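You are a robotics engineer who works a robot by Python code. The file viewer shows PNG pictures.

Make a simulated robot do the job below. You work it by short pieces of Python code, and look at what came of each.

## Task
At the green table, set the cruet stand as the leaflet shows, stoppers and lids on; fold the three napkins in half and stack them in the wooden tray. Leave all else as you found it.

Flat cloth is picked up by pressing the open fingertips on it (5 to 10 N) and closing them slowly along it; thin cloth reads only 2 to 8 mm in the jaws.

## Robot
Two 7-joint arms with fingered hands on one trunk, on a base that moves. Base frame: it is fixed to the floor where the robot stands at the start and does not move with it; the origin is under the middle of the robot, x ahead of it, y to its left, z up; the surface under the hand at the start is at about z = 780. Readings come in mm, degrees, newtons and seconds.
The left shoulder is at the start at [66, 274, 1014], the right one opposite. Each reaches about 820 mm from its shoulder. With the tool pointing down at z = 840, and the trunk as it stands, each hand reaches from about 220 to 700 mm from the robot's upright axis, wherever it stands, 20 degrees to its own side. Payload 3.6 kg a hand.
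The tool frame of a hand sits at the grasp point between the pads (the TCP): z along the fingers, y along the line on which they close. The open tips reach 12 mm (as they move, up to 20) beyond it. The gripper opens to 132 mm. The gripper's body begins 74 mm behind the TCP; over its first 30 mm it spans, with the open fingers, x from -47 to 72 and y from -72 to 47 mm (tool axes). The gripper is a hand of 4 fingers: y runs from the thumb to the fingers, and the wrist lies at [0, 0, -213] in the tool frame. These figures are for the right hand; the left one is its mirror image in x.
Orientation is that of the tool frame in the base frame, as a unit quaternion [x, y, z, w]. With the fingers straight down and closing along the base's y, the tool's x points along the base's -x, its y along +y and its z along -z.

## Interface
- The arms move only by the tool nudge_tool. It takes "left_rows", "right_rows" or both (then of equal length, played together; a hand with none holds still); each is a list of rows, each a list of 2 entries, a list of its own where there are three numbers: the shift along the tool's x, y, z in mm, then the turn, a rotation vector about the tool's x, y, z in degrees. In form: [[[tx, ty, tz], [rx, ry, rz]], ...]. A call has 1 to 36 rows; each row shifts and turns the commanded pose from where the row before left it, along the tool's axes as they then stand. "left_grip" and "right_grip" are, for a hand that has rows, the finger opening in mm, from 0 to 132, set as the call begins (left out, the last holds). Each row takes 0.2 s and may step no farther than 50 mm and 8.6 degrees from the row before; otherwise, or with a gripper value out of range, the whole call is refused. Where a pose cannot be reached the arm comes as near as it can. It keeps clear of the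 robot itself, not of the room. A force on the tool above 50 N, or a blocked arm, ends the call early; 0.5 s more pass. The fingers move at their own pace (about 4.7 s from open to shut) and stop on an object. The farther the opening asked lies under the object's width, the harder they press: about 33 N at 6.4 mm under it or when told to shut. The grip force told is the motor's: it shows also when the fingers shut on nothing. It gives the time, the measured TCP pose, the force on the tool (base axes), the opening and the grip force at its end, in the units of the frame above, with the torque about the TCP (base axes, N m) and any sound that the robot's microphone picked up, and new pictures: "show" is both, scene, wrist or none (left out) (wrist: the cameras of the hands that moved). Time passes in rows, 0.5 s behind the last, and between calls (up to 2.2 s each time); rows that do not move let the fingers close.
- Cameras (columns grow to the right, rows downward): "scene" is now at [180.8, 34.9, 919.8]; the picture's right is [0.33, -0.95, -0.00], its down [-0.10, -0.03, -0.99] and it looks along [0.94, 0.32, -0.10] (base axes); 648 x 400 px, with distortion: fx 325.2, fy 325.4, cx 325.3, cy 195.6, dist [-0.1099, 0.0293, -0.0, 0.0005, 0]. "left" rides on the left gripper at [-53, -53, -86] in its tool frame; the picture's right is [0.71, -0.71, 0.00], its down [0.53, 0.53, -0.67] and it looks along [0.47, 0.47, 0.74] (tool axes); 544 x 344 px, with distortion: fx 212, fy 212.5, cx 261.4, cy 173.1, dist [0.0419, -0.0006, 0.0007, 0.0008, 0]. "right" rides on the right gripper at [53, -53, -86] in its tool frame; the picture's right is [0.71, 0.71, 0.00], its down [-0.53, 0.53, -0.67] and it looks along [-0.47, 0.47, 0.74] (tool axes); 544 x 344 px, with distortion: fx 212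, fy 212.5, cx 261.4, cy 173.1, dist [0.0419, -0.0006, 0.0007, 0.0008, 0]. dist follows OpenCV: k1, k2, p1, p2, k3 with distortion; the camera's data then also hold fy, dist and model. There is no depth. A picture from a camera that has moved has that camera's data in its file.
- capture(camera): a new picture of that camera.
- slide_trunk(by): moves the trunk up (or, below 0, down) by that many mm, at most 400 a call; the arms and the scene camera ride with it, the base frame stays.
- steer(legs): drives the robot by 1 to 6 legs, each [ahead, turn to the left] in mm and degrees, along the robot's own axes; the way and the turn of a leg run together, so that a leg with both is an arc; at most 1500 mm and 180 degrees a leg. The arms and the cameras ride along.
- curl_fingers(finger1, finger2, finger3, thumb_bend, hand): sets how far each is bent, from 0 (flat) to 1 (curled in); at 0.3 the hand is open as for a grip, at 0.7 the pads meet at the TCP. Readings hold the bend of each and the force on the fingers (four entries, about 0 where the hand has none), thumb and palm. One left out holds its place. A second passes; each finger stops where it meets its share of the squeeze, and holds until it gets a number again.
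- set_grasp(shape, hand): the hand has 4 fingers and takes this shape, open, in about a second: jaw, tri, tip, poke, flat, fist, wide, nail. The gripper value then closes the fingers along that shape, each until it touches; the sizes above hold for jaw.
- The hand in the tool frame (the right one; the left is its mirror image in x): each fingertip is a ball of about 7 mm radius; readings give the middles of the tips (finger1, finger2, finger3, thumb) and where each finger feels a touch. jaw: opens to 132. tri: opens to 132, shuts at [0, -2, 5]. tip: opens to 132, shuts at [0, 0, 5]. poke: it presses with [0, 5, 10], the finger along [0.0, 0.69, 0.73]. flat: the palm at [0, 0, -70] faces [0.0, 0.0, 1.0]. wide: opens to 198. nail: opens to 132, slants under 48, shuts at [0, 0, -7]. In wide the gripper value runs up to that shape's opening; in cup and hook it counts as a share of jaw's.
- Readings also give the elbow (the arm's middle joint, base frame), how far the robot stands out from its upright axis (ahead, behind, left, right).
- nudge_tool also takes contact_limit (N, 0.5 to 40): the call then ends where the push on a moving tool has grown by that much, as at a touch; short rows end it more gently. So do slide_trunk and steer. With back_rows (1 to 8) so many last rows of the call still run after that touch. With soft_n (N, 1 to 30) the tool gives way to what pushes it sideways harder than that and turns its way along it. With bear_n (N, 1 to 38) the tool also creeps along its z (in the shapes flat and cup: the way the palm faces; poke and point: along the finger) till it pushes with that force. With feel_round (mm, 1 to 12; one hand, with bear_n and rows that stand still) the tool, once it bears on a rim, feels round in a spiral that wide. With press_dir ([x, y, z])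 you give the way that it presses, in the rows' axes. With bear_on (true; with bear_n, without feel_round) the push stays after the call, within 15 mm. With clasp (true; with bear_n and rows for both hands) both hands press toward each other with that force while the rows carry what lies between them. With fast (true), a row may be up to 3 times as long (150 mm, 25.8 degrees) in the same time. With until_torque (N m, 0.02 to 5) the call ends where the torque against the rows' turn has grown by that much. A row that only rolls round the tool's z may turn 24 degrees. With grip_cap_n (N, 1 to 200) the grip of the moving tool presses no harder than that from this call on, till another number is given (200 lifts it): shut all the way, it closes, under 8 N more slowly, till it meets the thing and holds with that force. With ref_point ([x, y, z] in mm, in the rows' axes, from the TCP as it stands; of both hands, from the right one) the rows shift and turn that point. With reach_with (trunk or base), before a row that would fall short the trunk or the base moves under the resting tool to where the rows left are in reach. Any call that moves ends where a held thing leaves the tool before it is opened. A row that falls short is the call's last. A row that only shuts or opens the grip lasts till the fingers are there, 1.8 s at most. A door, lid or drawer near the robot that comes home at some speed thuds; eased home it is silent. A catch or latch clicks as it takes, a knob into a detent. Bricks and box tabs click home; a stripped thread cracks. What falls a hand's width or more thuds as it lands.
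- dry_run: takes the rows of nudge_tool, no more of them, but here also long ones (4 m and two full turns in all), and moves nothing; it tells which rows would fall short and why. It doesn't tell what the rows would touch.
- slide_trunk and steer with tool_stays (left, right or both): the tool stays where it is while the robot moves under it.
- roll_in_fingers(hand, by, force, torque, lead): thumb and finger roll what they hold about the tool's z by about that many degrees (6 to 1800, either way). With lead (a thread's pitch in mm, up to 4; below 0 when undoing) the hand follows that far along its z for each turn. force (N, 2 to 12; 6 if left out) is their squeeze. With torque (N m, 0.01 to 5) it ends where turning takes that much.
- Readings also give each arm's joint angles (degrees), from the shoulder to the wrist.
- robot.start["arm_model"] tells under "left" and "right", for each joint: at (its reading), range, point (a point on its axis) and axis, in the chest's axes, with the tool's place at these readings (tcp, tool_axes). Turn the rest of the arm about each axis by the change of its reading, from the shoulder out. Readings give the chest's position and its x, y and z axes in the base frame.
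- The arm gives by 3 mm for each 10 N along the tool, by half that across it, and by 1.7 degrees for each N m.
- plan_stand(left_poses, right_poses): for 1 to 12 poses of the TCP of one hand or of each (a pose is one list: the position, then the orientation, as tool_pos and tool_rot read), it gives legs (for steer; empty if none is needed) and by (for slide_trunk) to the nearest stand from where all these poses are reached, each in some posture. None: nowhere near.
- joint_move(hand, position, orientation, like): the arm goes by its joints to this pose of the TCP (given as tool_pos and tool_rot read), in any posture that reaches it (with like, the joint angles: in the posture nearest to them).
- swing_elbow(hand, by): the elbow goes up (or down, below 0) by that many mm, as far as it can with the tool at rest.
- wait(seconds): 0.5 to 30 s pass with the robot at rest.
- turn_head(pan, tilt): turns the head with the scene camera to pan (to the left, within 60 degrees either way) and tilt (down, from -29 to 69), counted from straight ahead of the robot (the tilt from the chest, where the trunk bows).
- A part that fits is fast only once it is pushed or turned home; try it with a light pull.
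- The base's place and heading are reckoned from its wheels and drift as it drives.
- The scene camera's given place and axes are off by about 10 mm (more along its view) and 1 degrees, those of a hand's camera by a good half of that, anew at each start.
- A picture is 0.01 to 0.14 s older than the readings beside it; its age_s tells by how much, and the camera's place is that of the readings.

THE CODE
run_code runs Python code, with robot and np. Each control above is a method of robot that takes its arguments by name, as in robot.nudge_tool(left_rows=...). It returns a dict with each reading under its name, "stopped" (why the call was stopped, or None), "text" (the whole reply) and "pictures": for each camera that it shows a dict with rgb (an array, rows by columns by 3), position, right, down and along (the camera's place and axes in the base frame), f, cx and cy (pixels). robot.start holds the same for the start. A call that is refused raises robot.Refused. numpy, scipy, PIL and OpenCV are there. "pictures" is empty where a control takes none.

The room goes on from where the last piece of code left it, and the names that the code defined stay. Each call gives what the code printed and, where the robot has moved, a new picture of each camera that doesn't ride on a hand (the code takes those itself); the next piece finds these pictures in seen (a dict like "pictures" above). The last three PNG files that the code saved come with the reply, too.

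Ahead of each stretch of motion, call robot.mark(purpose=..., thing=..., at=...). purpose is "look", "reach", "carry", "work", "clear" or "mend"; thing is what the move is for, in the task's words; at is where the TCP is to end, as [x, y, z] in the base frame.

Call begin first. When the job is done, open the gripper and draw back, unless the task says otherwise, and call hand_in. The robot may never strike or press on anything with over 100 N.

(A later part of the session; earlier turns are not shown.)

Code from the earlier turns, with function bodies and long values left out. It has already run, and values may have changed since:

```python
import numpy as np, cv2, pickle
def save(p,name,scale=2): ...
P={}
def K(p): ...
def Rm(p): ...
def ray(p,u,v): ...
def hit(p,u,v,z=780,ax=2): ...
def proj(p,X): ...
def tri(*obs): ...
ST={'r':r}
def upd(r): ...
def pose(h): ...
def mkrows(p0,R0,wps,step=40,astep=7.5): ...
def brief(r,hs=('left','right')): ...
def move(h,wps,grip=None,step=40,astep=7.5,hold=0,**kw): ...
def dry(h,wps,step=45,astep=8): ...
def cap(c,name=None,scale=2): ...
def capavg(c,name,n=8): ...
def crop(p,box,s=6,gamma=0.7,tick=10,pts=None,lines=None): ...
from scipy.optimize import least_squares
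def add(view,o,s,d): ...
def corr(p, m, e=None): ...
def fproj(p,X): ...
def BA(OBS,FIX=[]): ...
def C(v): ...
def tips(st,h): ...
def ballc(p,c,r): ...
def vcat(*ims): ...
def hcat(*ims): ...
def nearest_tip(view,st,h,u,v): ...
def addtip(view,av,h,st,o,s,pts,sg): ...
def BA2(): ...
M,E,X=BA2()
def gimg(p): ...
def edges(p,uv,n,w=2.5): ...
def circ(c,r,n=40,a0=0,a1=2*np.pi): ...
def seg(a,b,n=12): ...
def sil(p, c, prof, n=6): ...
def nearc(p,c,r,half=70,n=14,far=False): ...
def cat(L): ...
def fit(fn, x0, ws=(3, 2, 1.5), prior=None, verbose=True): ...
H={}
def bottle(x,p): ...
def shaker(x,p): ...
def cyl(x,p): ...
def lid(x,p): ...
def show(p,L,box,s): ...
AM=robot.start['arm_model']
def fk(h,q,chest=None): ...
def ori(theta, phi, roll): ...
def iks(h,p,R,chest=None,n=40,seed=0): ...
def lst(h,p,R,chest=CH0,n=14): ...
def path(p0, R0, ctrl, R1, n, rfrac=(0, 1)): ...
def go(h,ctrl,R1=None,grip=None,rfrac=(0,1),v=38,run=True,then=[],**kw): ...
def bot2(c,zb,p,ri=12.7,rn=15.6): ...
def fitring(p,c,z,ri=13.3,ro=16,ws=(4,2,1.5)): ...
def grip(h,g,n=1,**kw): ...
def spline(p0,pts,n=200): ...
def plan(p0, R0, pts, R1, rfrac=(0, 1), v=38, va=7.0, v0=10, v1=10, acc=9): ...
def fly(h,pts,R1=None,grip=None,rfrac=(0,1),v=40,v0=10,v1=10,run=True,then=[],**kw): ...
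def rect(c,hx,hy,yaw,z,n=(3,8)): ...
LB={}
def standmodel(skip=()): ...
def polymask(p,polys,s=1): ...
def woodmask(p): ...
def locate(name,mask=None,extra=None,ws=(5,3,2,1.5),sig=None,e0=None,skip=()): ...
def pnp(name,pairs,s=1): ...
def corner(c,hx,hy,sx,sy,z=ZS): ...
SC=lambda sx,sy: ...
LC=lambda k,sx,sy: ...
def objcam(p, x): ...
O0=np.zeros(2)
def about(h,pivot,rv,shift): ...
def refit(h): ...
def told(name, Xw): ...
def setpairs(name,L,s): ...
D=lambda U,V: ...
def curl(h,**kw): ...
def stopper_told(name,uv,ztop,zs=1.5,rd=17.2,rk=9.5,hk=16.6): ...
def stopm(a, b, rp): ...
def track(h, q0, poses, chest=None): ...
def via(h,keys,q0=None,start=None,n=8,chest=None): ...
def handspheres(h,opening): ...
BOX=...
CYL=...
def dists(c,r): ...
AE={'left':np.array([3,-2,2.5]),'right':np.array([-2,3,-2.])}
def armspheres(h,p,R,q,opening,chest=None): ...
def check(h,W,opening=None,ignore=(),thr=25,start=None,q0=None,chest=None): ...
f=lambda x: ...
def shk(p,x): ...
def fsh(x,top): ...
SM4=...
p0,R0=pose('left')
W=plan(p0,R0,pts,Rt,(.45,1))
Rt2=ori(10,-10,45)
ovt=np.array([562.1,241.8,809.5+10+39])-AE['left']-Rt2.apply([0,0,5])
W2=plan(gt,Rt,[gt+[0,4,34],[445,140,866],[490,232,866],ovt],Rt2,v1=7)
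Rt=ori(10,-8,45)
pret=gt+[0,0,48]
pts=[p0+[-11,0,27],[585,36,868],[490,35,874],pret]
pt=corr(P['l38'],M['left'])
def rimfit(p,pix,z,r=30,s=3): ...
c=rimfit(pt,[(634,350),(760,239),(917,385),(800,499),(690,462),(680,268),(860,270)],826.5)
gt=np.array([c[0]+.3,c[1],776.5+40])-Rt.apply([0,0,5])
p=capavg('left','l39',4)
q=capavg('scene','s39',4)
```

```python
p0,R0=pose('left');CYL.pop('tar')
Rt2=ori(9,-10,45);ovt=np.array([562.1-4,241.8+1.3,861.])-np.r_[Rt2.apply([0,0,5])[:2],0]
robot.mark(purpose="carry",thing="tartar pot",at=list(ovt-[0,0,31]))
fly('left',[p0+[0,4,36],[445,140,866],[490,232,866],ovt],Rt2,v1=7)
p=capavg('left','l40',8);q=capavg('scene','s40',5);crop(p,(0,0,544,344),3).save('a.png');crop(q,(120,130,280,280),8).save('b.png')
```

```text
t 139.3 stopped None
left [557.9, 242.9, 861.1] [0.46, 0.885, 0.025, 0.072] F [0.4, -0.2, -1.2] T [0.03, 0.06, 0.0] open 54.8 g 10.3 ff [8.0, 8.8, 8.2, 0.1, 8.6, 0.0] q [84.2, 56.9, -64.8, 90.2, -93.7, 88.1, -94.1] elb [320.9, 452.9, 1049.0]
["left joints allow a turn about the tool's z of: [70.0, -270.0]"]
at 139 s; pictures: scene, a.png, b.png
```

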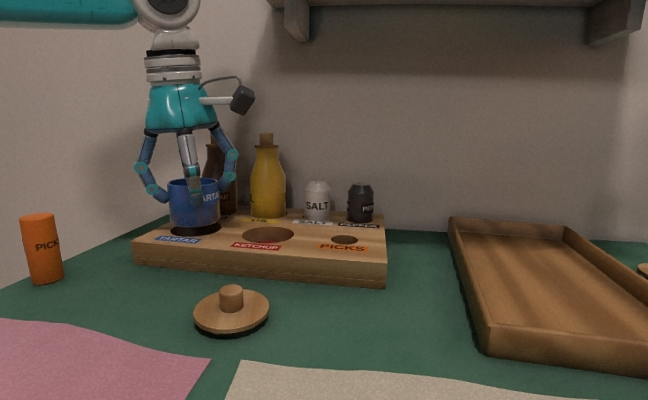

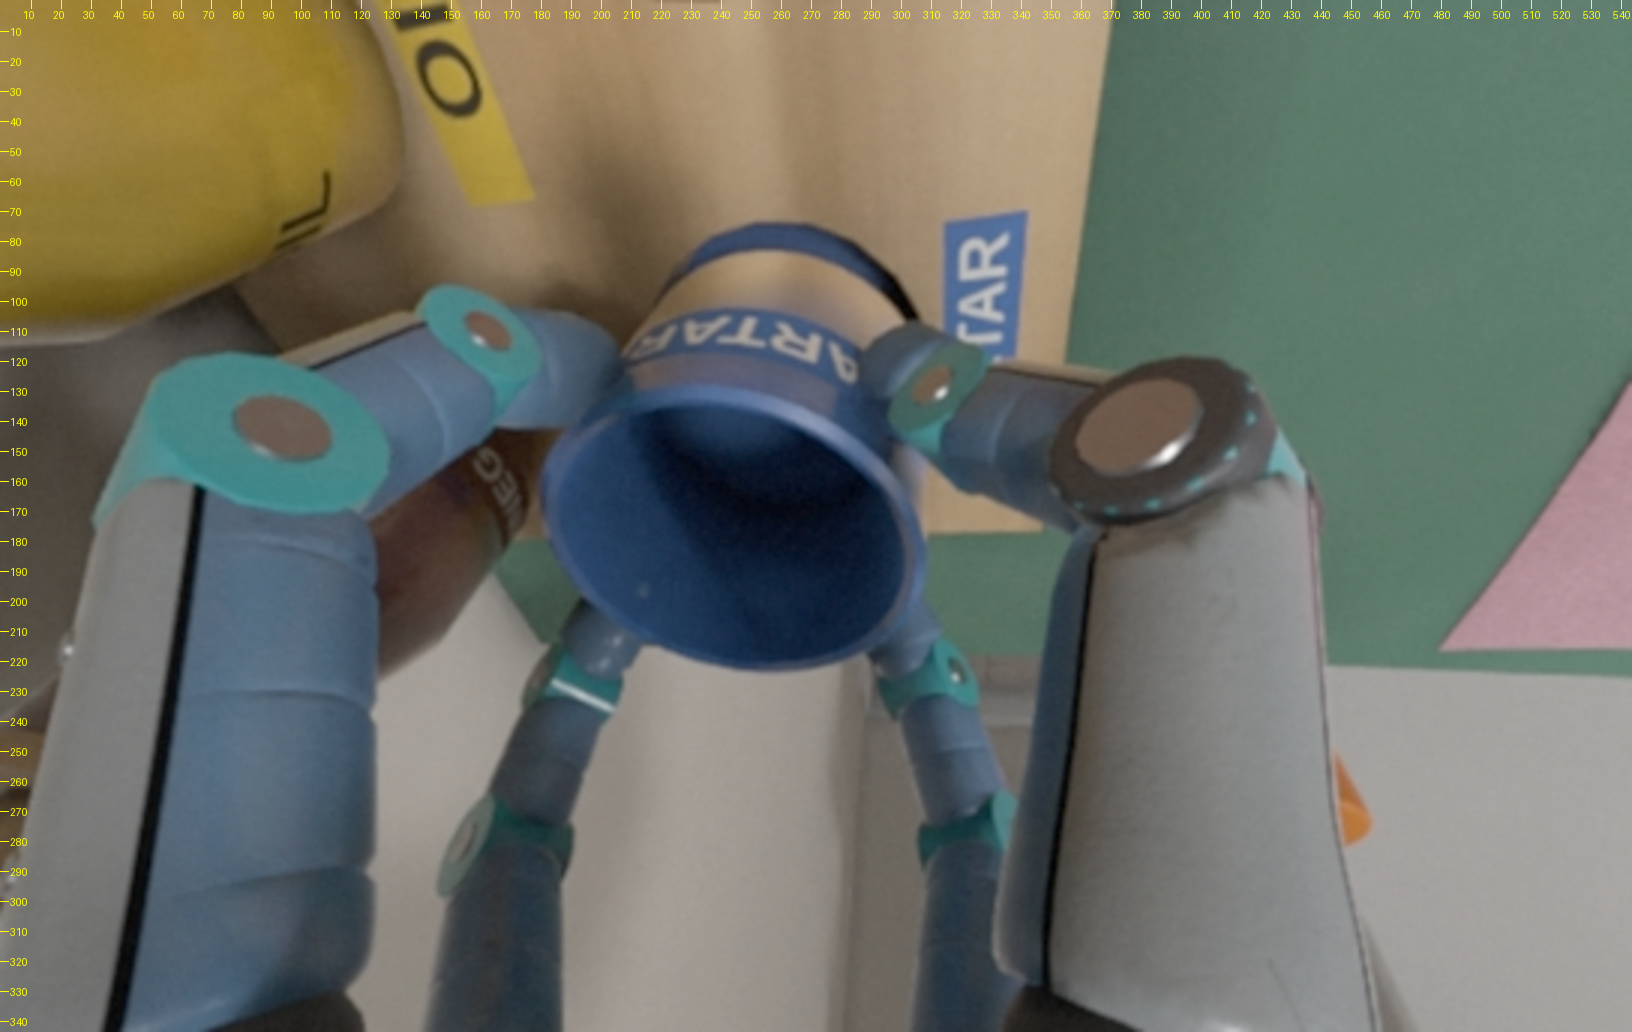

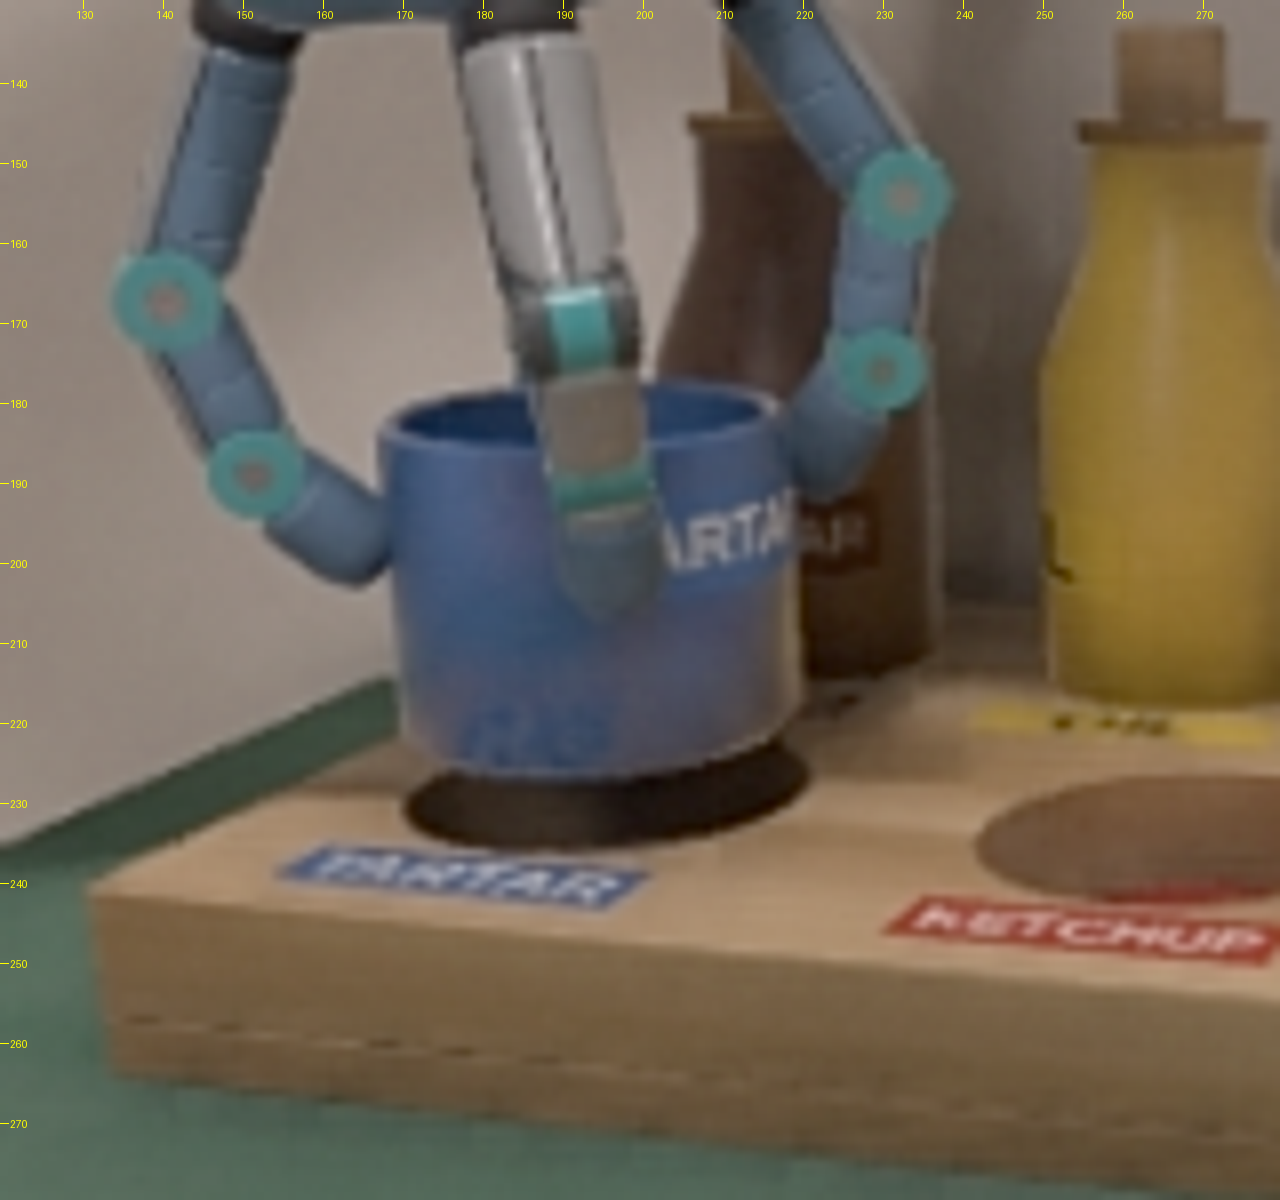

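```python
print(pose('left'), pose('right'))
save(P['l40'],'a.png',2); save(P['s40'],'b.png',2)
```

```text
(array([557.9, 242.9, 861.1]), Rotation.from_matrix(array([[-0.57,  0.81,  0.15],
                            [ 0.82,  0.58, -0.02],
                            [-0.1 ,  0.11, -0.99]]))) (array([ 425.7, -348.9,  933.8]), Rotation.from_matrix(array([[-0.65, -0.66,  0.38],
                            [-0.71,  0.71,  0.01],
                            [-0.27, -0.26, -0.93]])))
at 139 s; pictures: a.png, b.png
```

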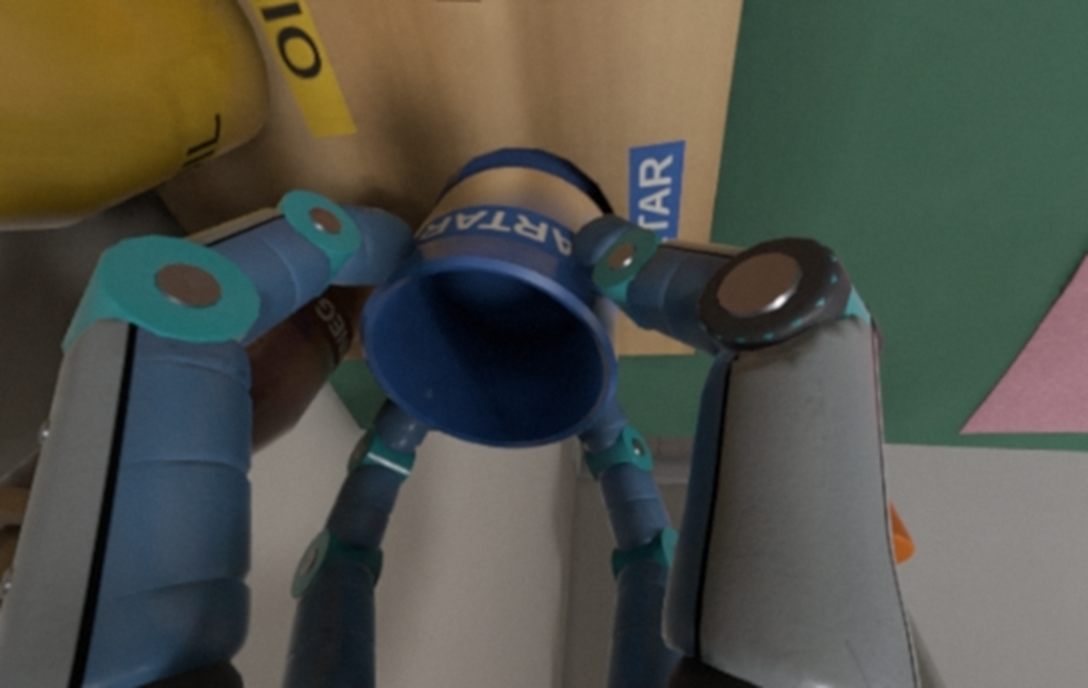

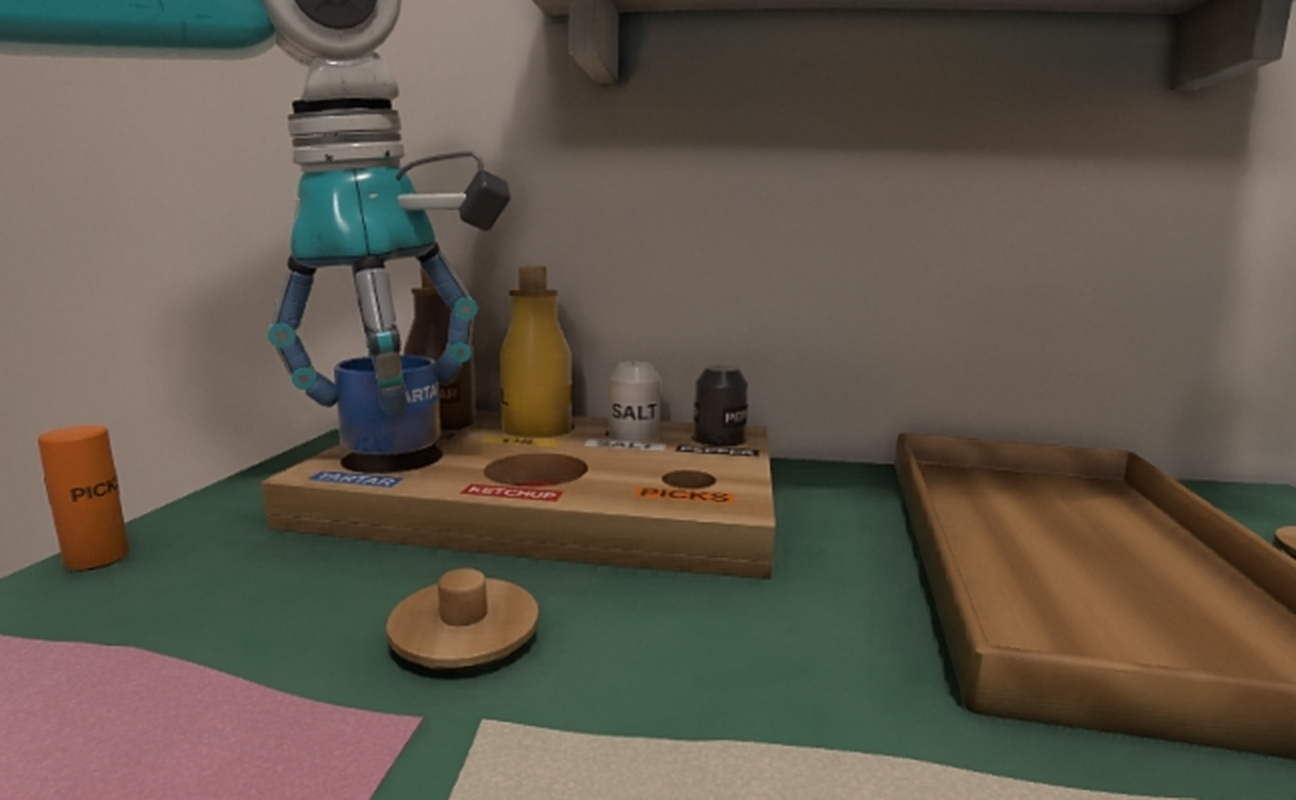

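```python
print(list(E.keys())[-8:], E[list(E.keys())[-1]], CYL, BOX)
crop(P['s40'],(150,165,240,250),10).save('a.png'); crop(P['l40'],(170,50,340,240),6).save('b.png')
```

```text
['l23', 's26', 's28', 'l28', 's32', 'l32', 's36', 'l36'] [ 4.2  -1.61  5.01 -0.42  0.34  0.13] {'vin': (653, 251.7, 25, 866), 'vinn': (653, 251.7, 17, 914), 'vink': (653, 251.7, 9.5, 931), 'oil': (651.5, 172, 25, 866), 'oiln': (651, 172, 17, 914), 'sal': (651.3, 98.4, 18, 861), 'pik': (444.5, 357, 14, 851.5), 'ket': (468, -349, 30, 830), 'lid1': (425.8, 132.9, 32, 791), 'lid1k': (425.8, 132.9, 9.5, 807.5), 'lid2': (557.5, -332.3, 32, 791), 'lid2k': (557.5, -332.3, 9.5, 807.5), 'oilk': (651, 172, 9.5, 931), 'pep': (651.4, 34.5, 18, 861)} {'shelf': ([498, -342, 1118], [720, 184, 1140]), 'leaflet': ([505, -310, 1140], [720, 140, 1450]), 'brL': ([634, 118, 1070], [720, 142, 1120]), 'brR': ([634, -302, 1070], [720, -278, 1120]), 'wall': ([709, -2000, 0], [900, 2000, 2500]), 'stand': ([501, 0, 700], [692, 294, 809.5]), 'table': ([110, -432, 740], [709, 388, 779.5]), 'table2': ([110, -1200, 740], [709, -436, 781])}
at 139 s; pictures: a.png, b.png
```

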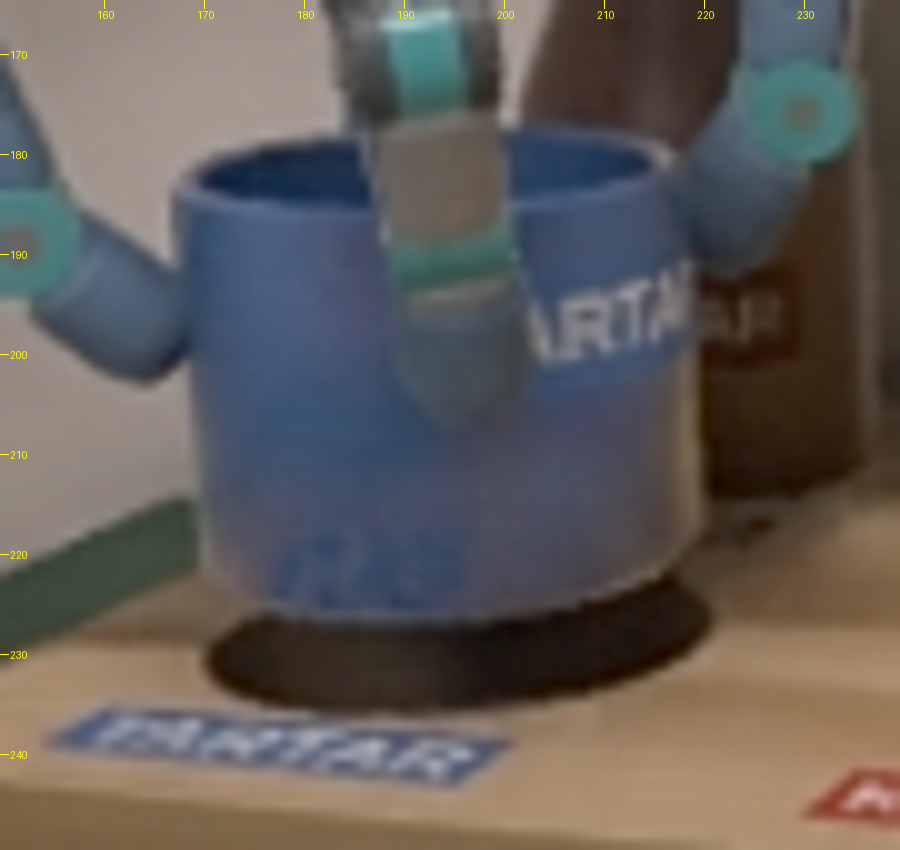

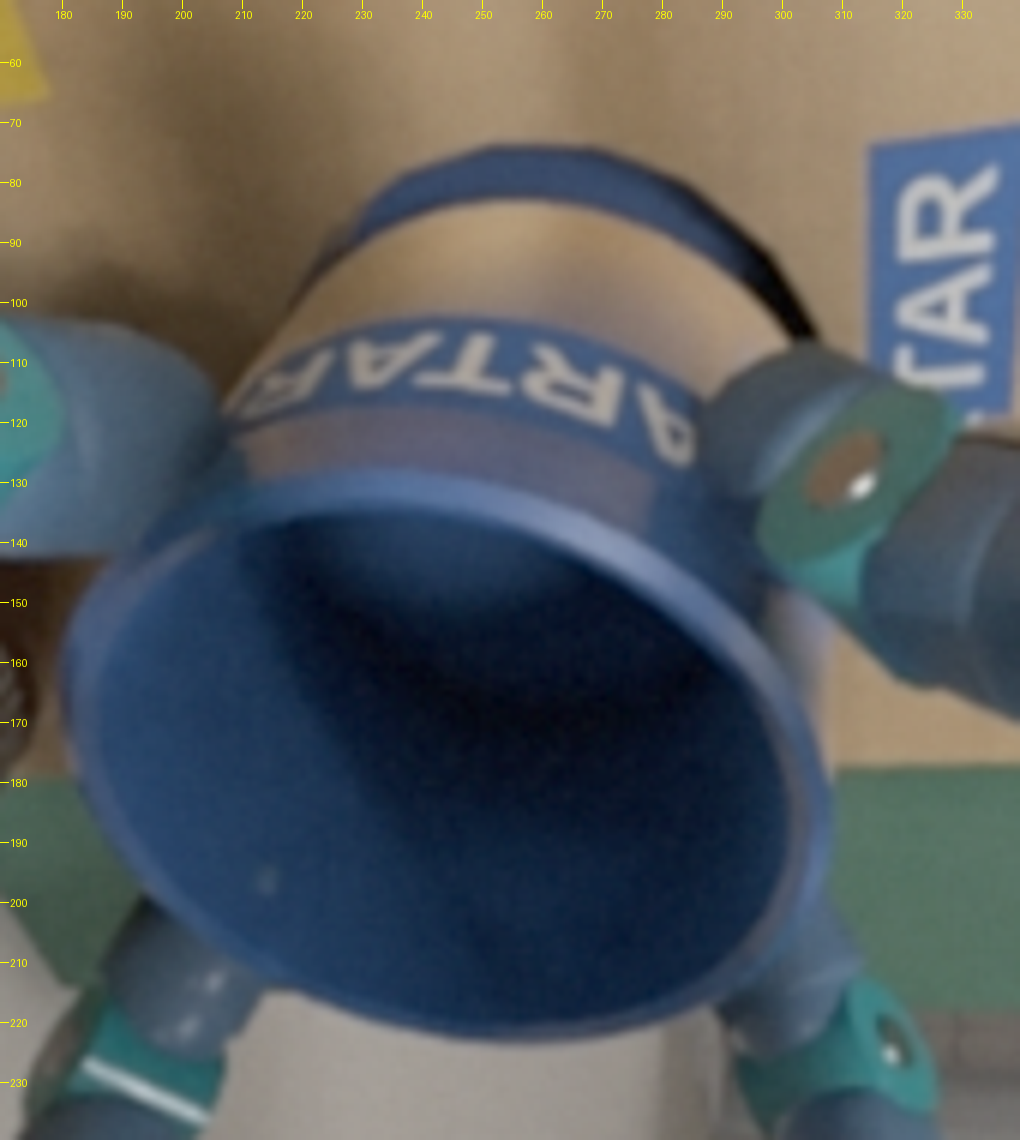

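```python
print(LB.keys(), H.keys(), SM4)
hl=locate('l40',polymask(P['l40'],[[(0,0),(270,0),(280,110),(240,190),(400,200),(430,140),(520,130),(610,180),(620,230),(880,230),(900,688),(0,688)],[(430,140),(620,140),(640,440),(350,440)]],2),e0=np.array([3.5,-1.5,3.5,0,0,0]),ws=(5,3,2,1.5),skip=('hT',));hl.pop('mask')
hs=locate('s40',polymask(P['s40'],[[(260,100),(480,100),(470,440),(440,452),(335,452),(260,400)],[(495,260),(575,260),(575,440),(495,440)],[(605,350),(750,350),(750,447),(605,442)]],2),e0=E['s36'],ws=(2,1.5));hs.pop('mask')
def fpot(x,r=30,h=50):
    a,b=objcam(hl,x),objcam(hs,x)
    return [(a,*cat([nearc(a,[0,0,0],r,45,24),nearc(a,[0,0,h],r-3,170,40),nearc(a,[0,0,h],r,80,24,far=True)])),(b,*cat(sil(b,O0,[(3,r,22,r)],8)+[nearc(b,[0,0,0],r,60,20)]))]
x=fit(fpot,[562,241.8,821,0,0],ws=(4,3,2,1.5),prior=np.array([4,4,4,3,3]))
L=fpot(x)
hcat([show(L[0][0],[L[0][1]],(170,50,340,240),5),show(L[1][0],[L[1][1]],(150,165,240,250),8)]).save('a.png')
show(hl,[hl['model_pts']],(0,0,544,344),2).save('b.png');show(hs,[hs['model_pts']],(120,170,400,300),4).save('c.png')
```

```text
dict_keys(['V', 'O', 'S', 'P', 'T', 'K', 'I']) dict_keys(['hV', 'hO', 'hS', 'hP', 'hT', 'hK', 'hI']) [[(600, 400), (725, 400), (725, 650), (600, 650)], [(740, 400), (865, 400), (865, 660), (740, 660)], [(900, 500), (995, 500), (995, 665), (900, 665)], [(930, 750), (1175, 750), (1175, 1030), (930, 1030)]]
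fit [ 5.85 -2.27  4.99 -0.15  0.58  0.57] n 39 med 0.2
fit [ 0.41  0.69 -0.77 -0.01 -0.05 -0.13] n 305 med 0.17
fit [561.4  240.55 823.03   0.6    0.54] n 119 med 0.34
Traceback (most recent call last):
  File "code85", line 9, in <module>
    hcat([show(L[0][0],[L[0][1]],(170,50,340,240),5),show(L[1][0],[L[1][1]],(150,165,240,250),8)]).save('a.png')
    ~~~~^^^^^^^^^^^^^^^^^^^^^^^^^^^^^^^^^^^^^^^^^^^^^^^^^^^^^^^^^^^^^^^^^^^^^^^^^^^^^^^^^^^^^^^^^^
  File "code12", line 23, in hcat
    o=Image.new('RGB',(sum(i.width for i in ims),max(i.height for i in ims)));y=0
                       ~~~^^^^^^^^^^^^^^^^^^^^^^
  File "code12", line 23, in <genexpr>
    o=Image.new('RGB',(sum(i.width for i in ims),max(i.height for i in ims)));y=0
                           ^^^^^^^
AttributeError: 'list' object has no attribute 'width'
at 139 s; pictures: none, as the robot has not moved
```

```python
hcat(show(L[0][0],[L[0][1]],(170,50,340,240),5),show(L[1][0],[L[1][1]],(150,165,240,250),8)).save('a.png')
show(hl,[hl['model_pts']],(0,0,544,344),2).save('b.png');show(hs,[hs['model_pts']],(120,170,400,300),4).save('c.png')
```

```text
at 139 s; pictures: a.png, b.png, c.png
```

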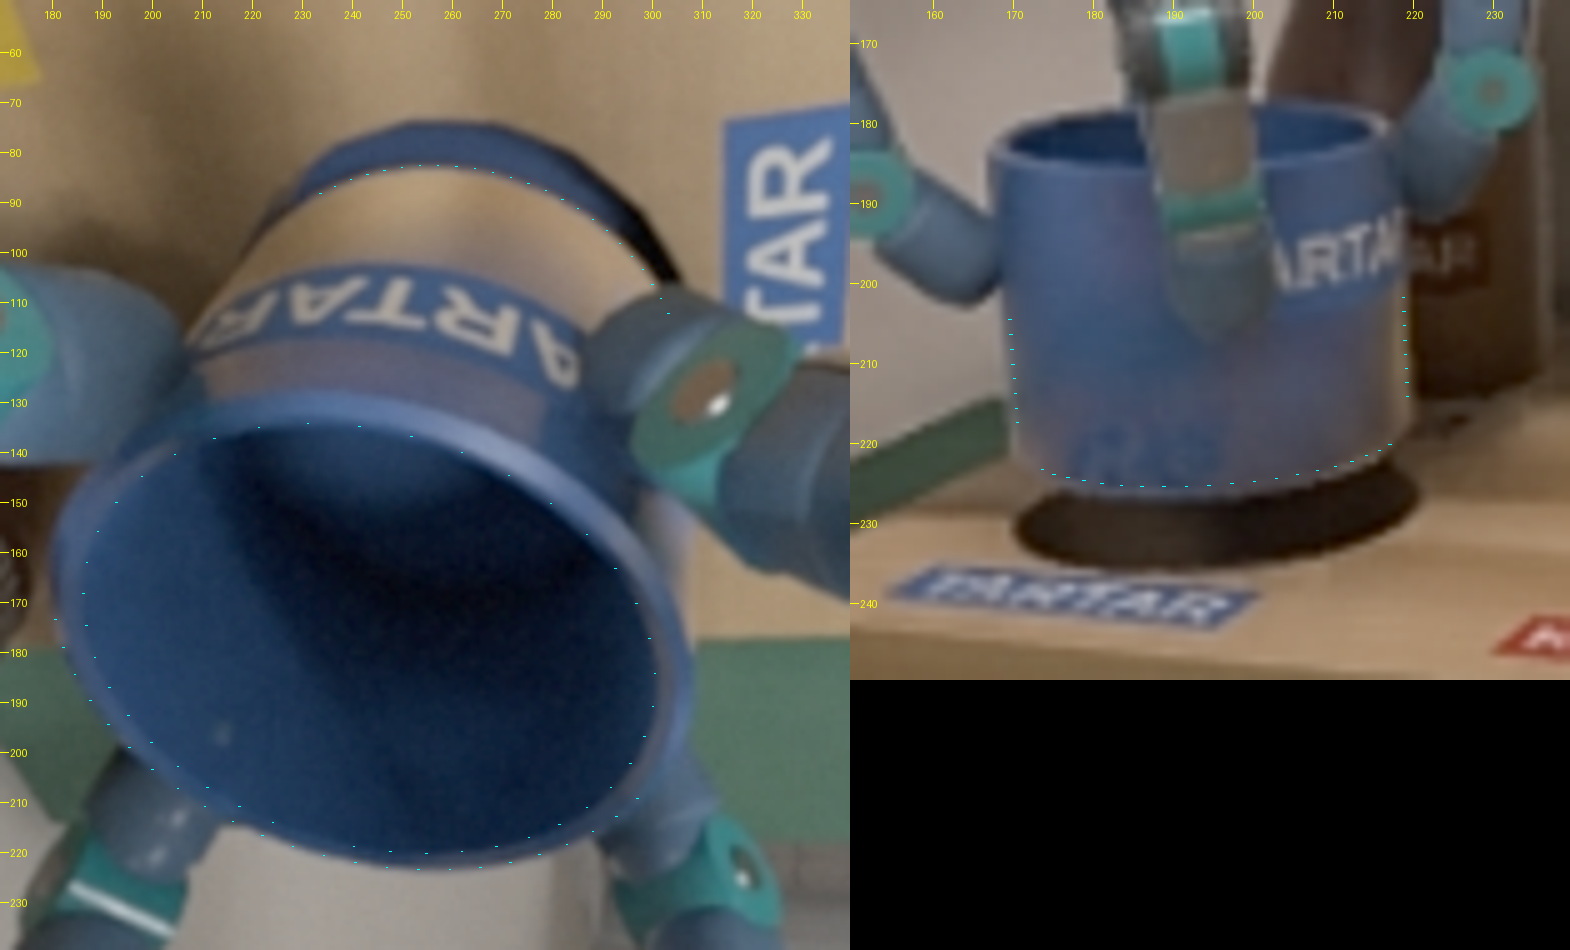

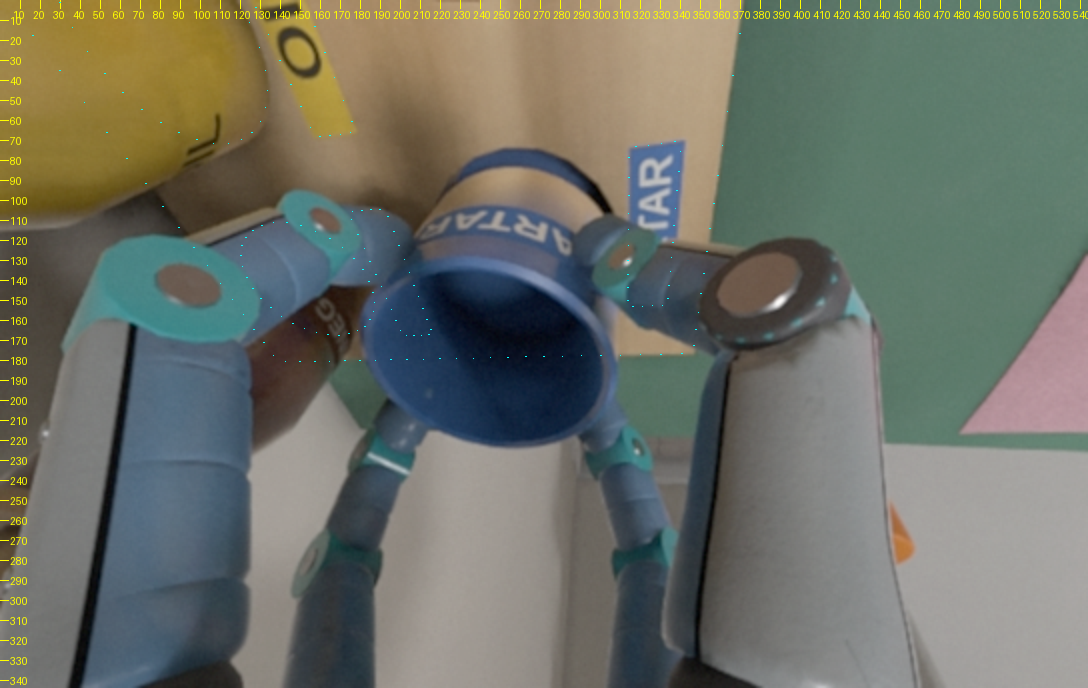

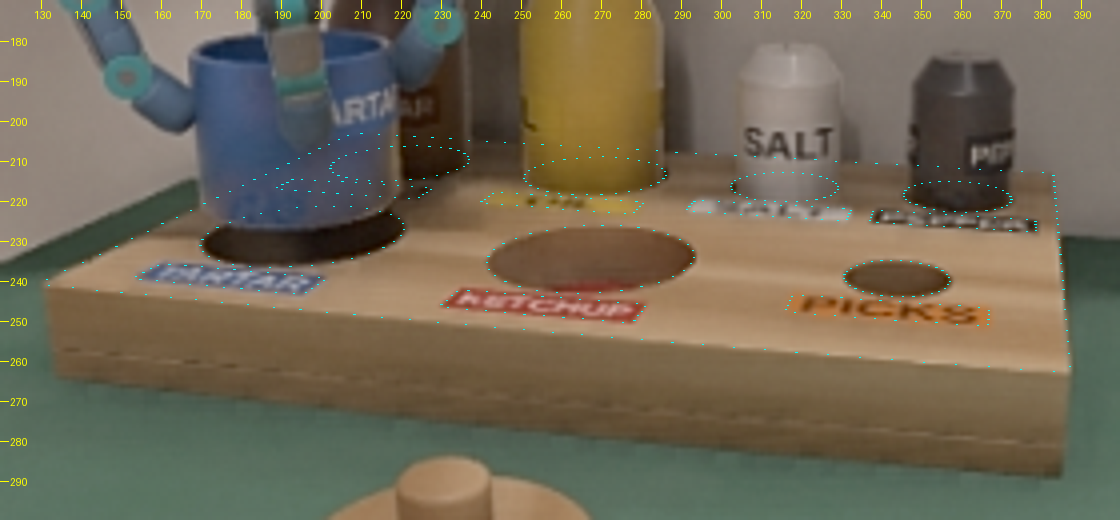

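```python
p,R=pose('left')
robot.mark(purpose='carry',thing='tartar pot',at=[558.2,243.5,828])
r=move('left',[(p+[.3,.6,-9],R,9),(p+[.3,.6,-36],R,5)],contact_limit=5)
capavg('scene','s41',4);crop(P['s41'],(130,150,300,280),6).save('a.png')
```

```text
t 141.7 stopped stopped in row 8 (left hand): the force on the tool changed by as much as was asked; the commanded pose now lies on the row's line, as far along as the tool got
left [557.9, 242.8, 829.2] [0.46, 0.885, 0.022, 0.075] F [0.4, -0.4, 0.9] T [0.01, 0.13, 0.0] open 55.2 g 10.2 ff [8.8, 9.3, 9.3, 0.1, 9.7, 0.0] q [81.0, 56.4, -65.8, 90.7, -96.0, 84.7, -93.8] elb [320.0, 455.0, 1033.0]
["left joints allow a turn about the tool's z of: [70.0, -270.0]", "stopped in row 8 (left hand): the force on the tool changed by as much as was asked; the commanded pose now lies on the row's line, as far along as the tool got"]
at 142 s; pictures: scene, a.png
```

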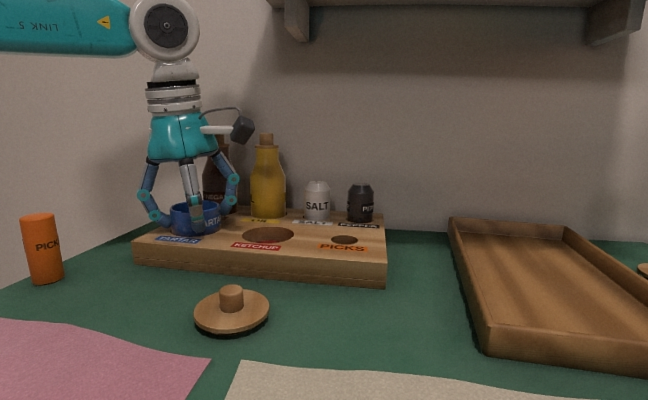

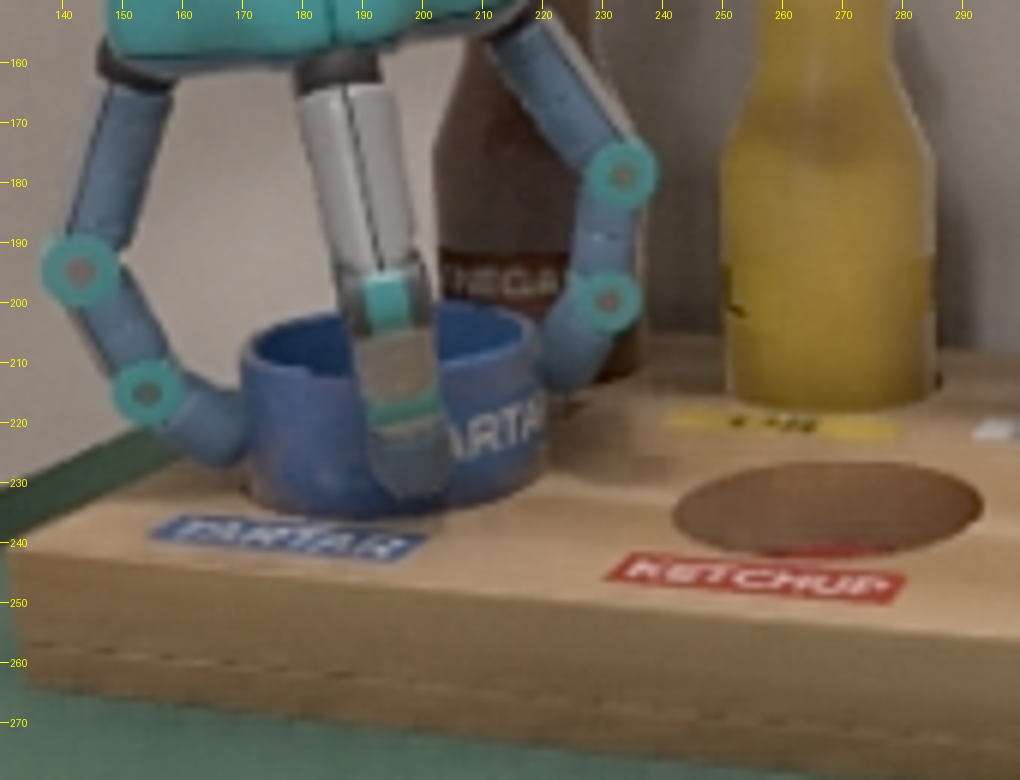

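```python
CYL['tar']=(562,241.8,30,839.5)
print(AM['left']['range'],AM['right']['range'])
p,R=pose('left')
for th,ph in[(9,-10),(5,-30),(3,-40),(0,0)]:
    R1=ori(th,ph,45+(ph+10))
    print(th,ph,R1.as_quat().round(3))
    via('left',[([422,134.5,850],R1),([422,134.5,803],R1),([480,310,890],R1),([558,243,868],R1),([558,243,850],R1)])
```

```text
[[-66.0, 170.0], [-23.0, 147.0], [-147.0, 147.0], [2.0, 144.0], [-164.0, 164.0], [-115.0, 115.0], [-172.0, 172.0]] [[-66.0, 170.0], [-23.0, 147.0], [-147.0, 147.0], [2.0, 144.0], [-164.0, 164.0], [-115.0, 115.0], [-172.0, 172.0]]
9 -10 [0.46 0.88 0.02 0.07]
[ 85.  51. -66. 119. -96.  91. -60.] err 0.0 elb [ 338.  425. 1042.] wr [ 389.  140. 1060.]
[  81.   50.  -69.  119. -102.   88.  -59.] err 0.0 elb [ 338.  425. 1016.] wr [ 389.  140. 1013.]
[ 80.  76. -60. 110. -87.  88. -93.] err 0.0 elb [ 249.  525. 1072.] wr [ 447.  316. 1100.]
[ 85.  57. -65.  90. -93.  88. -94.] err 0.0 elb [ 321.  452. 1051.] wr [ 525.  249. 1078.]
[ 83.  57. -65.  90. -95.  87. -94.] err 0.0 elb [ 321.  453. 1043.] wr [ 525.  249. 1060.]
5 -30 [ 0.46  0.89 -0.    0.04]
[ 85.  51. -65. 116. -91.  91. -63.] err 0.0 elb [ 338.  424. 1041.] wr [ 406.  144. 1062.]
[ 80.  49. -69. 116. -97.  87. -63.] err 0.0 elb [ 337.  425. 1015.] wr [ 406.  144. 1015.]
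[ 80.  74. -60. 105. -84.  91. -95.] err 0.0 elb [ 257.  520. 1069.] wr [ 464.  319. 1102.]
[ 85.  55. -64.  85. -90.  91. -98.] err 0.0 elb [ 327.  444. 1050.] wr [ 542.  252. 1080.]
[ 83.  55. -65.  85. -91.  89. -97.] err 0.0 elb [ 327.  445. 1042.] wr [ 542.  252. 1062.]
3 -40 [ 0.46  0.89 -0.01  0.03]
[ 85.  50. -65. 114. -89.  92. -64.] err 0.0 elb [ 340.  421. 1041.] wr [ 413.  142. 1063.]
[ 81.  49. -69. 114. -95.  88. -64.] err 0.0 elb [ 339.  421. 1015.] wr [ 413.  142. 1016.]
[ 81.  73. -60. 104. -83.  93. -96.] err 0.0 elb [ 263.  515. 1069.] wr [ 471.  317. 1103.]
[ 86.  54. -65.  82. -89.  93. -99.] err 0.0 elb [ 331.  437. 1051.] wr [ 549.  250. 1081.]
[ 84.  54. -65.  83. -90.  91. -99.] err 0.0 elb [ 331.  438. 1042.] wr [ 549.  250. 1063.]
0 0 [0.46 0.89 0.   0.  ]
[ 86.  49. -66. 111. -88.  94. -65.] err 0.0 elb [ 344.  413. 1042.] wr [ 422.  134. 1063.]
[ 82.  47. -69. 111. -93.  90. -65.] err 0.0 elb [ 344.  413. 1017.] wr [ 422.  134. 1016.]
[ 82.  71. -62. 102. -83.  96. -96.] err 0.0 elb [ 271.  508. 1069.] wr [ 480.  310. 1103.]
[ 87.  52. -66.  79. -88.  96. -99.] err 0.0 elb [ 337.  427. 1052.] wr [ 558.  243. 1081.]
[ 85.  52. -66.  80. -89.  94. -99.] err 0.0 elb [ 336.  428. 1044.] wr [ 558.  243. 1063.]
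at 142 s; pictures: none, as the robot has not moved
```

```python
p,R=pose('left');RL=ori(4,-50,5)
W=plan(p+[-3,0,38],R,[[520,215,885],[450,152,875],[422.3,134.4,845]],RL)
check('left',[(p+[-3,0,38],R)]+W,78,ignore=('tar',),thr=30)
robot.mark(purpose='clear',thing='tartar pot',at=list(p+[-3,0,38]))
r=move('left',[(p,R),(p+[0,0,1],R),(p+[0,0,2],R),(p+[0,0,8],R),(p+[-1,0,20],R),(p+[-3,0,38],R)],grip=76)
robot.mark(purpose='reach',thing='lid',at=[422.3,134.4,845])
r=fly('left',[[520,215,885],[450,152,875],[422.3,134.4,845]],RL,grip=38,v0=20)
capavg('left','l42');save(P['l42'],'a.png',2)
```

```text
9 rows; ikerr 0.0 q [ 84.  51. -65. 114. -90.  90. -64.] {'shelf': (-7.3, 'wrist', 4), 'vin': (26.2, 'finger', 0)}
t 144.2 stopped None
left [554.4, 243.6, 867.2] [0.46, 0.885, 0.022, 0.075] F [1.2, -0.3, -0.2] T [0.04, 0.18, 0.0] open 75.5 g 0.2 ff [0.0, 0.1, 0.0, 0.0, 0.0, 0.1] q [84.2, 57.7, -64.1, 91.2, -93.1, 88.4, -93.8] elb [319.0, 456.0, 1051.0]
["left joints allow a turn about the tool's z of: [70.0, -260.0]"]
t 146.0 stopped None
left [422.0, 134.3, 844.7] [0.462, 0.886, -0.013, 0.031] F [0.4, 0.1, 0.0] T [-0.01, 0.07, 0.0] open 37.5 g 0.0 ff [0.0, 0.0, 0.0, 0.0, 0.0, 0.0] q [84.2, 50.5, -64.8, 114.4, -90.1, 90.9, -64.0] elb [339.0, 425.0, 1037.0]
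["left joints allow a turn about the tool's z of: [100.0, -230.0]"]
at 146 s; pictures: scene, a.png
```

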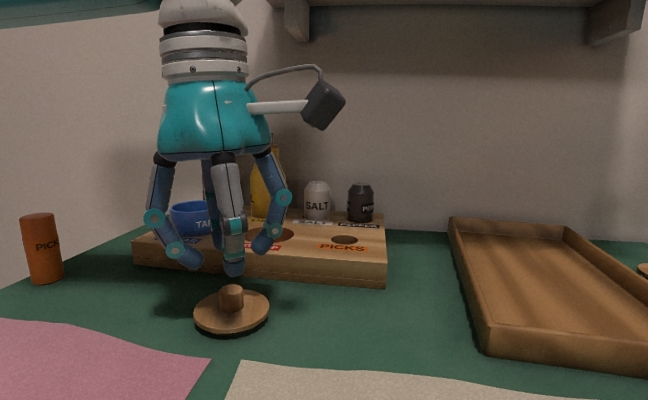

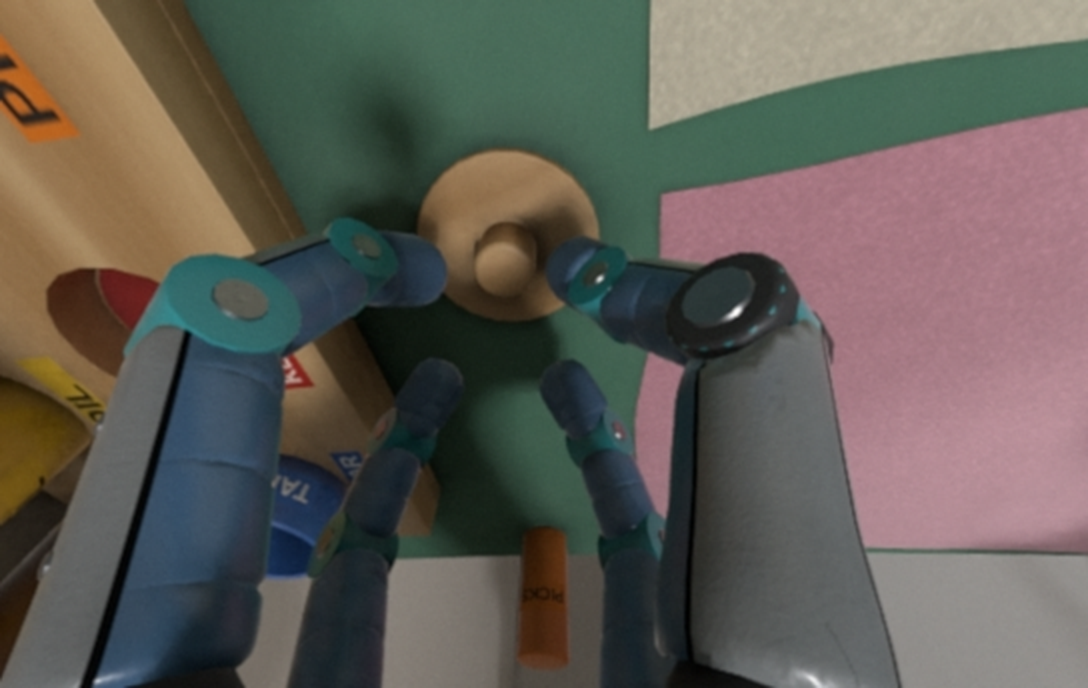

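```python
T=track('left',[84.2,57.7,-64.1,91.2,-93.1,88.4,-93.8],[(w[0],w[1]) for w in W])
for (q,e),w in zip(T,W):
    pts,_=fk('left',q);wc=w[0]+w[1].apply([0,0,-213])+AE['left'];ax=np.cross(wc-pts[3],w[1].apply([0,0,1]));ax/=np.linalg.norm(ax)
    d=np.array([499,183,1119])-wc;print(w[0].round(0),wc.round(0),'axial',round(d@ax,1),'radial',round(np.linalg.norm(d-(d@ax)*ax),1))
def clear(h,W,opening=None,ignore=(),need=5,thr=25,q0=None,chest=None):
    opening=ST['r'][h+'_opening'] if opening is None else opening
    Ws=[(w[0],w[1]) for w in W];T=track(h,ST['r'][h+'_joint angles'] if q0 is None else q0,Ws,chest);best={}
    for i,((p,R),(q,e)) in enumerate(zip(Ws,T)):
        c,r,nm=armspheres(h,np.array(p),R,q,opening,chest)
        for k,d in dists(c,r).items():
            j=np.argmin(d)
            if k not in ignore and(k not in best or d[j]<best[k][0]):best[k]=(round(float(d[j]),1),nm[j],i)
    err=max(e for _,e in T)
    print(len(W),'rows; ikerr',round(err,1),'q',T[-1][0].round(0),{k:v for k,v in sorted(best.items(),key=lambda t:t[1][0]) if v[0]<thr})
    assert min(v[0] for v in best.values())>=need and err<2,'too close'
    return T[-1][0]
y,pt=stopper_told('l42',(252.5,133),804.5,zs=2,rd=32,rk=9.4,hk=17)
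show(pt,[lid(np.r_[y[:2],32,y[2],9.4,y[2]+17],pt)[0]],(190,60,320,180),8).save('a.png')
```

```text
[548. 238. 873.] [ 520.  243. 1086.] axial -54.1 radial 47.4
[537. 229. 880.] [ 511.  234. 1094.] axial -40.9 radial 42.0
[519. 214. 885.] [ 496.  220. 1099.] axial -18.9 radial 38.2
[496. 193. 884.] [ 477.  200. 1098.] axial 11.2 radial 33.4
[469. 168. 880.] [ 454.  176. 1094.] axial 45.0 radial 25.7
[446. 149. 873.] [ 435.  158. 1088.] axial 70.4 radial 28.0
[431. 139. 858.] [ 423.  148. 1073.] axial 84.7 radial 44.2
[422. 134. 845.] [ 416.  144. 1060.] axial 91.8 radial 58.3
fit [421.94 134.19 786.78] n 55 med 0.17
at 146 s; pictures: a.png
```

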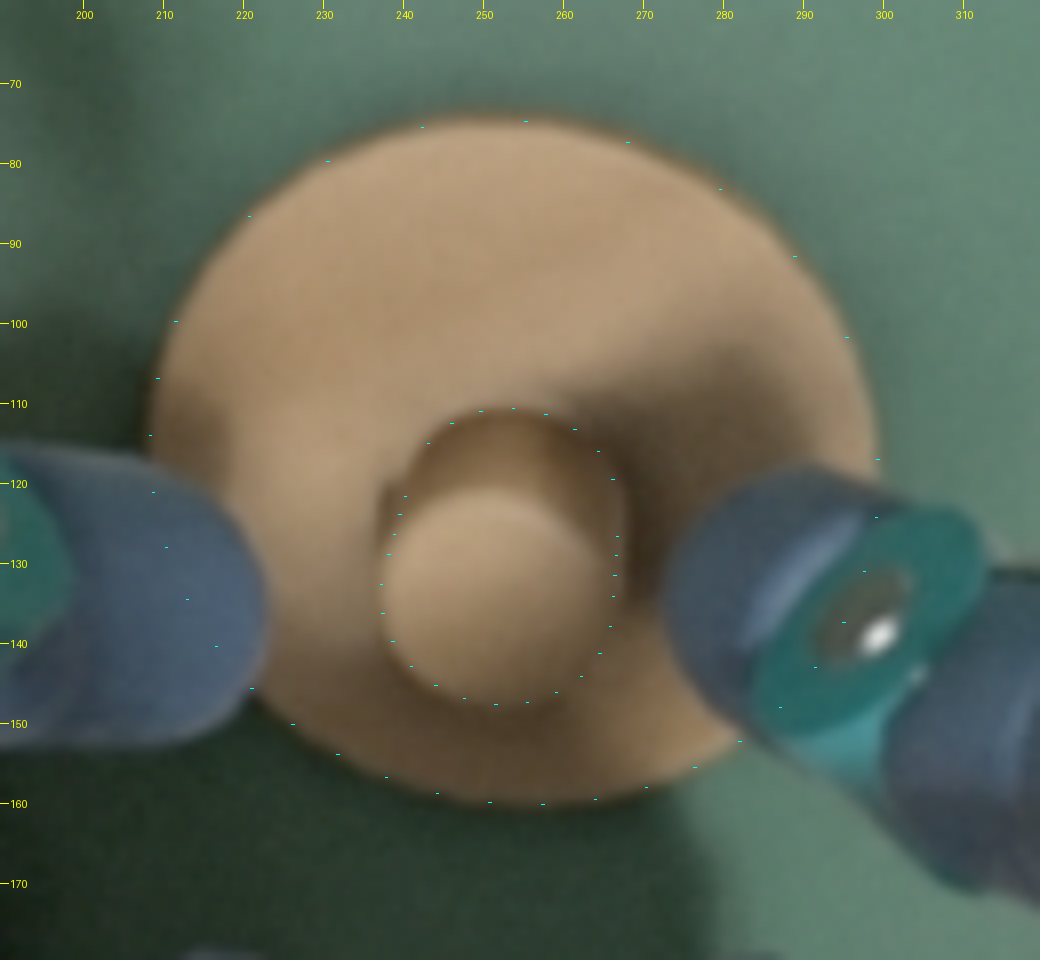

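```python
print(ST['r']['left_fingertips'])
tc=np.array([y[0],y[1],y[2]+10]);tp=tc-RL.apply([0,0,5]);print(tp)
robot.mark(purpose='reach',thing='lid',at=list(tp))
p,R=pose('left')
r=move('left',[(tp+[0,0,14],RL,16),(tp,RL,8)])
r=grip('left',0,n=1,grip_cap_n=9)
capavg('left','l43',4);capavg('scene','s43',4)
hcat(crop(P['l43'],(170,80,340,250),5),crop(P['s43'],(170,250,300,350),7)).save('a.png')
```

```text
[[-25.6, 0.4, 4.8], [1.0, 25.5, 5.1], [24.8, 0.0, 5.0], [0.7, -25.9, 4.0]]
[421.71 134.46 801.76]
t 147.1 stopped None
left [421.7, 134.5, 802.1] [0.462, 0.886, -0.013, 0.031] F [0.2, 0.3, 2.0] T [0.07, 0.1, 0.0] open 37.6 g 0.0 ff [0.0, 0.1, 1.9, 0.0, 0.1, 0.0] q [80.1, 49.3, -67.8, 114.4, -95.5, 87.7, -64.2] elb [336.8, 424.9, 1013.1]
["left joints allow a turn about the tool's z of: [100.0, -240.0]"]
t 148.8 stopped None
left [421.6, 134.3, 801.6] [0.462, 0.886, -0.013, 0.031] F [-0.1, -0.2, 0.8] T [0.02, 0.06, 0.01] open 11.5 g 9.4 ff [8.7, 9.4, 6.6, 0.0, 10.7, 0.0] q [80.1, 49.3, -67.8, 114.4, -95.6, 87.6, -64.2] elb [336.8, 424.9, 1013.1]
["left joints allow a turn about the tool's z of: [100.0, -240.0]"]
[[-15.4, 0.0, 5.2], [0.8, 17.3, 5.7], [11.3, 0.1, 5.3], [-0.2, -10.7, 5.9]] [0.65, 0.64, 0.67, 0.68]
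at 149 s; pictures: scene, a.png
```

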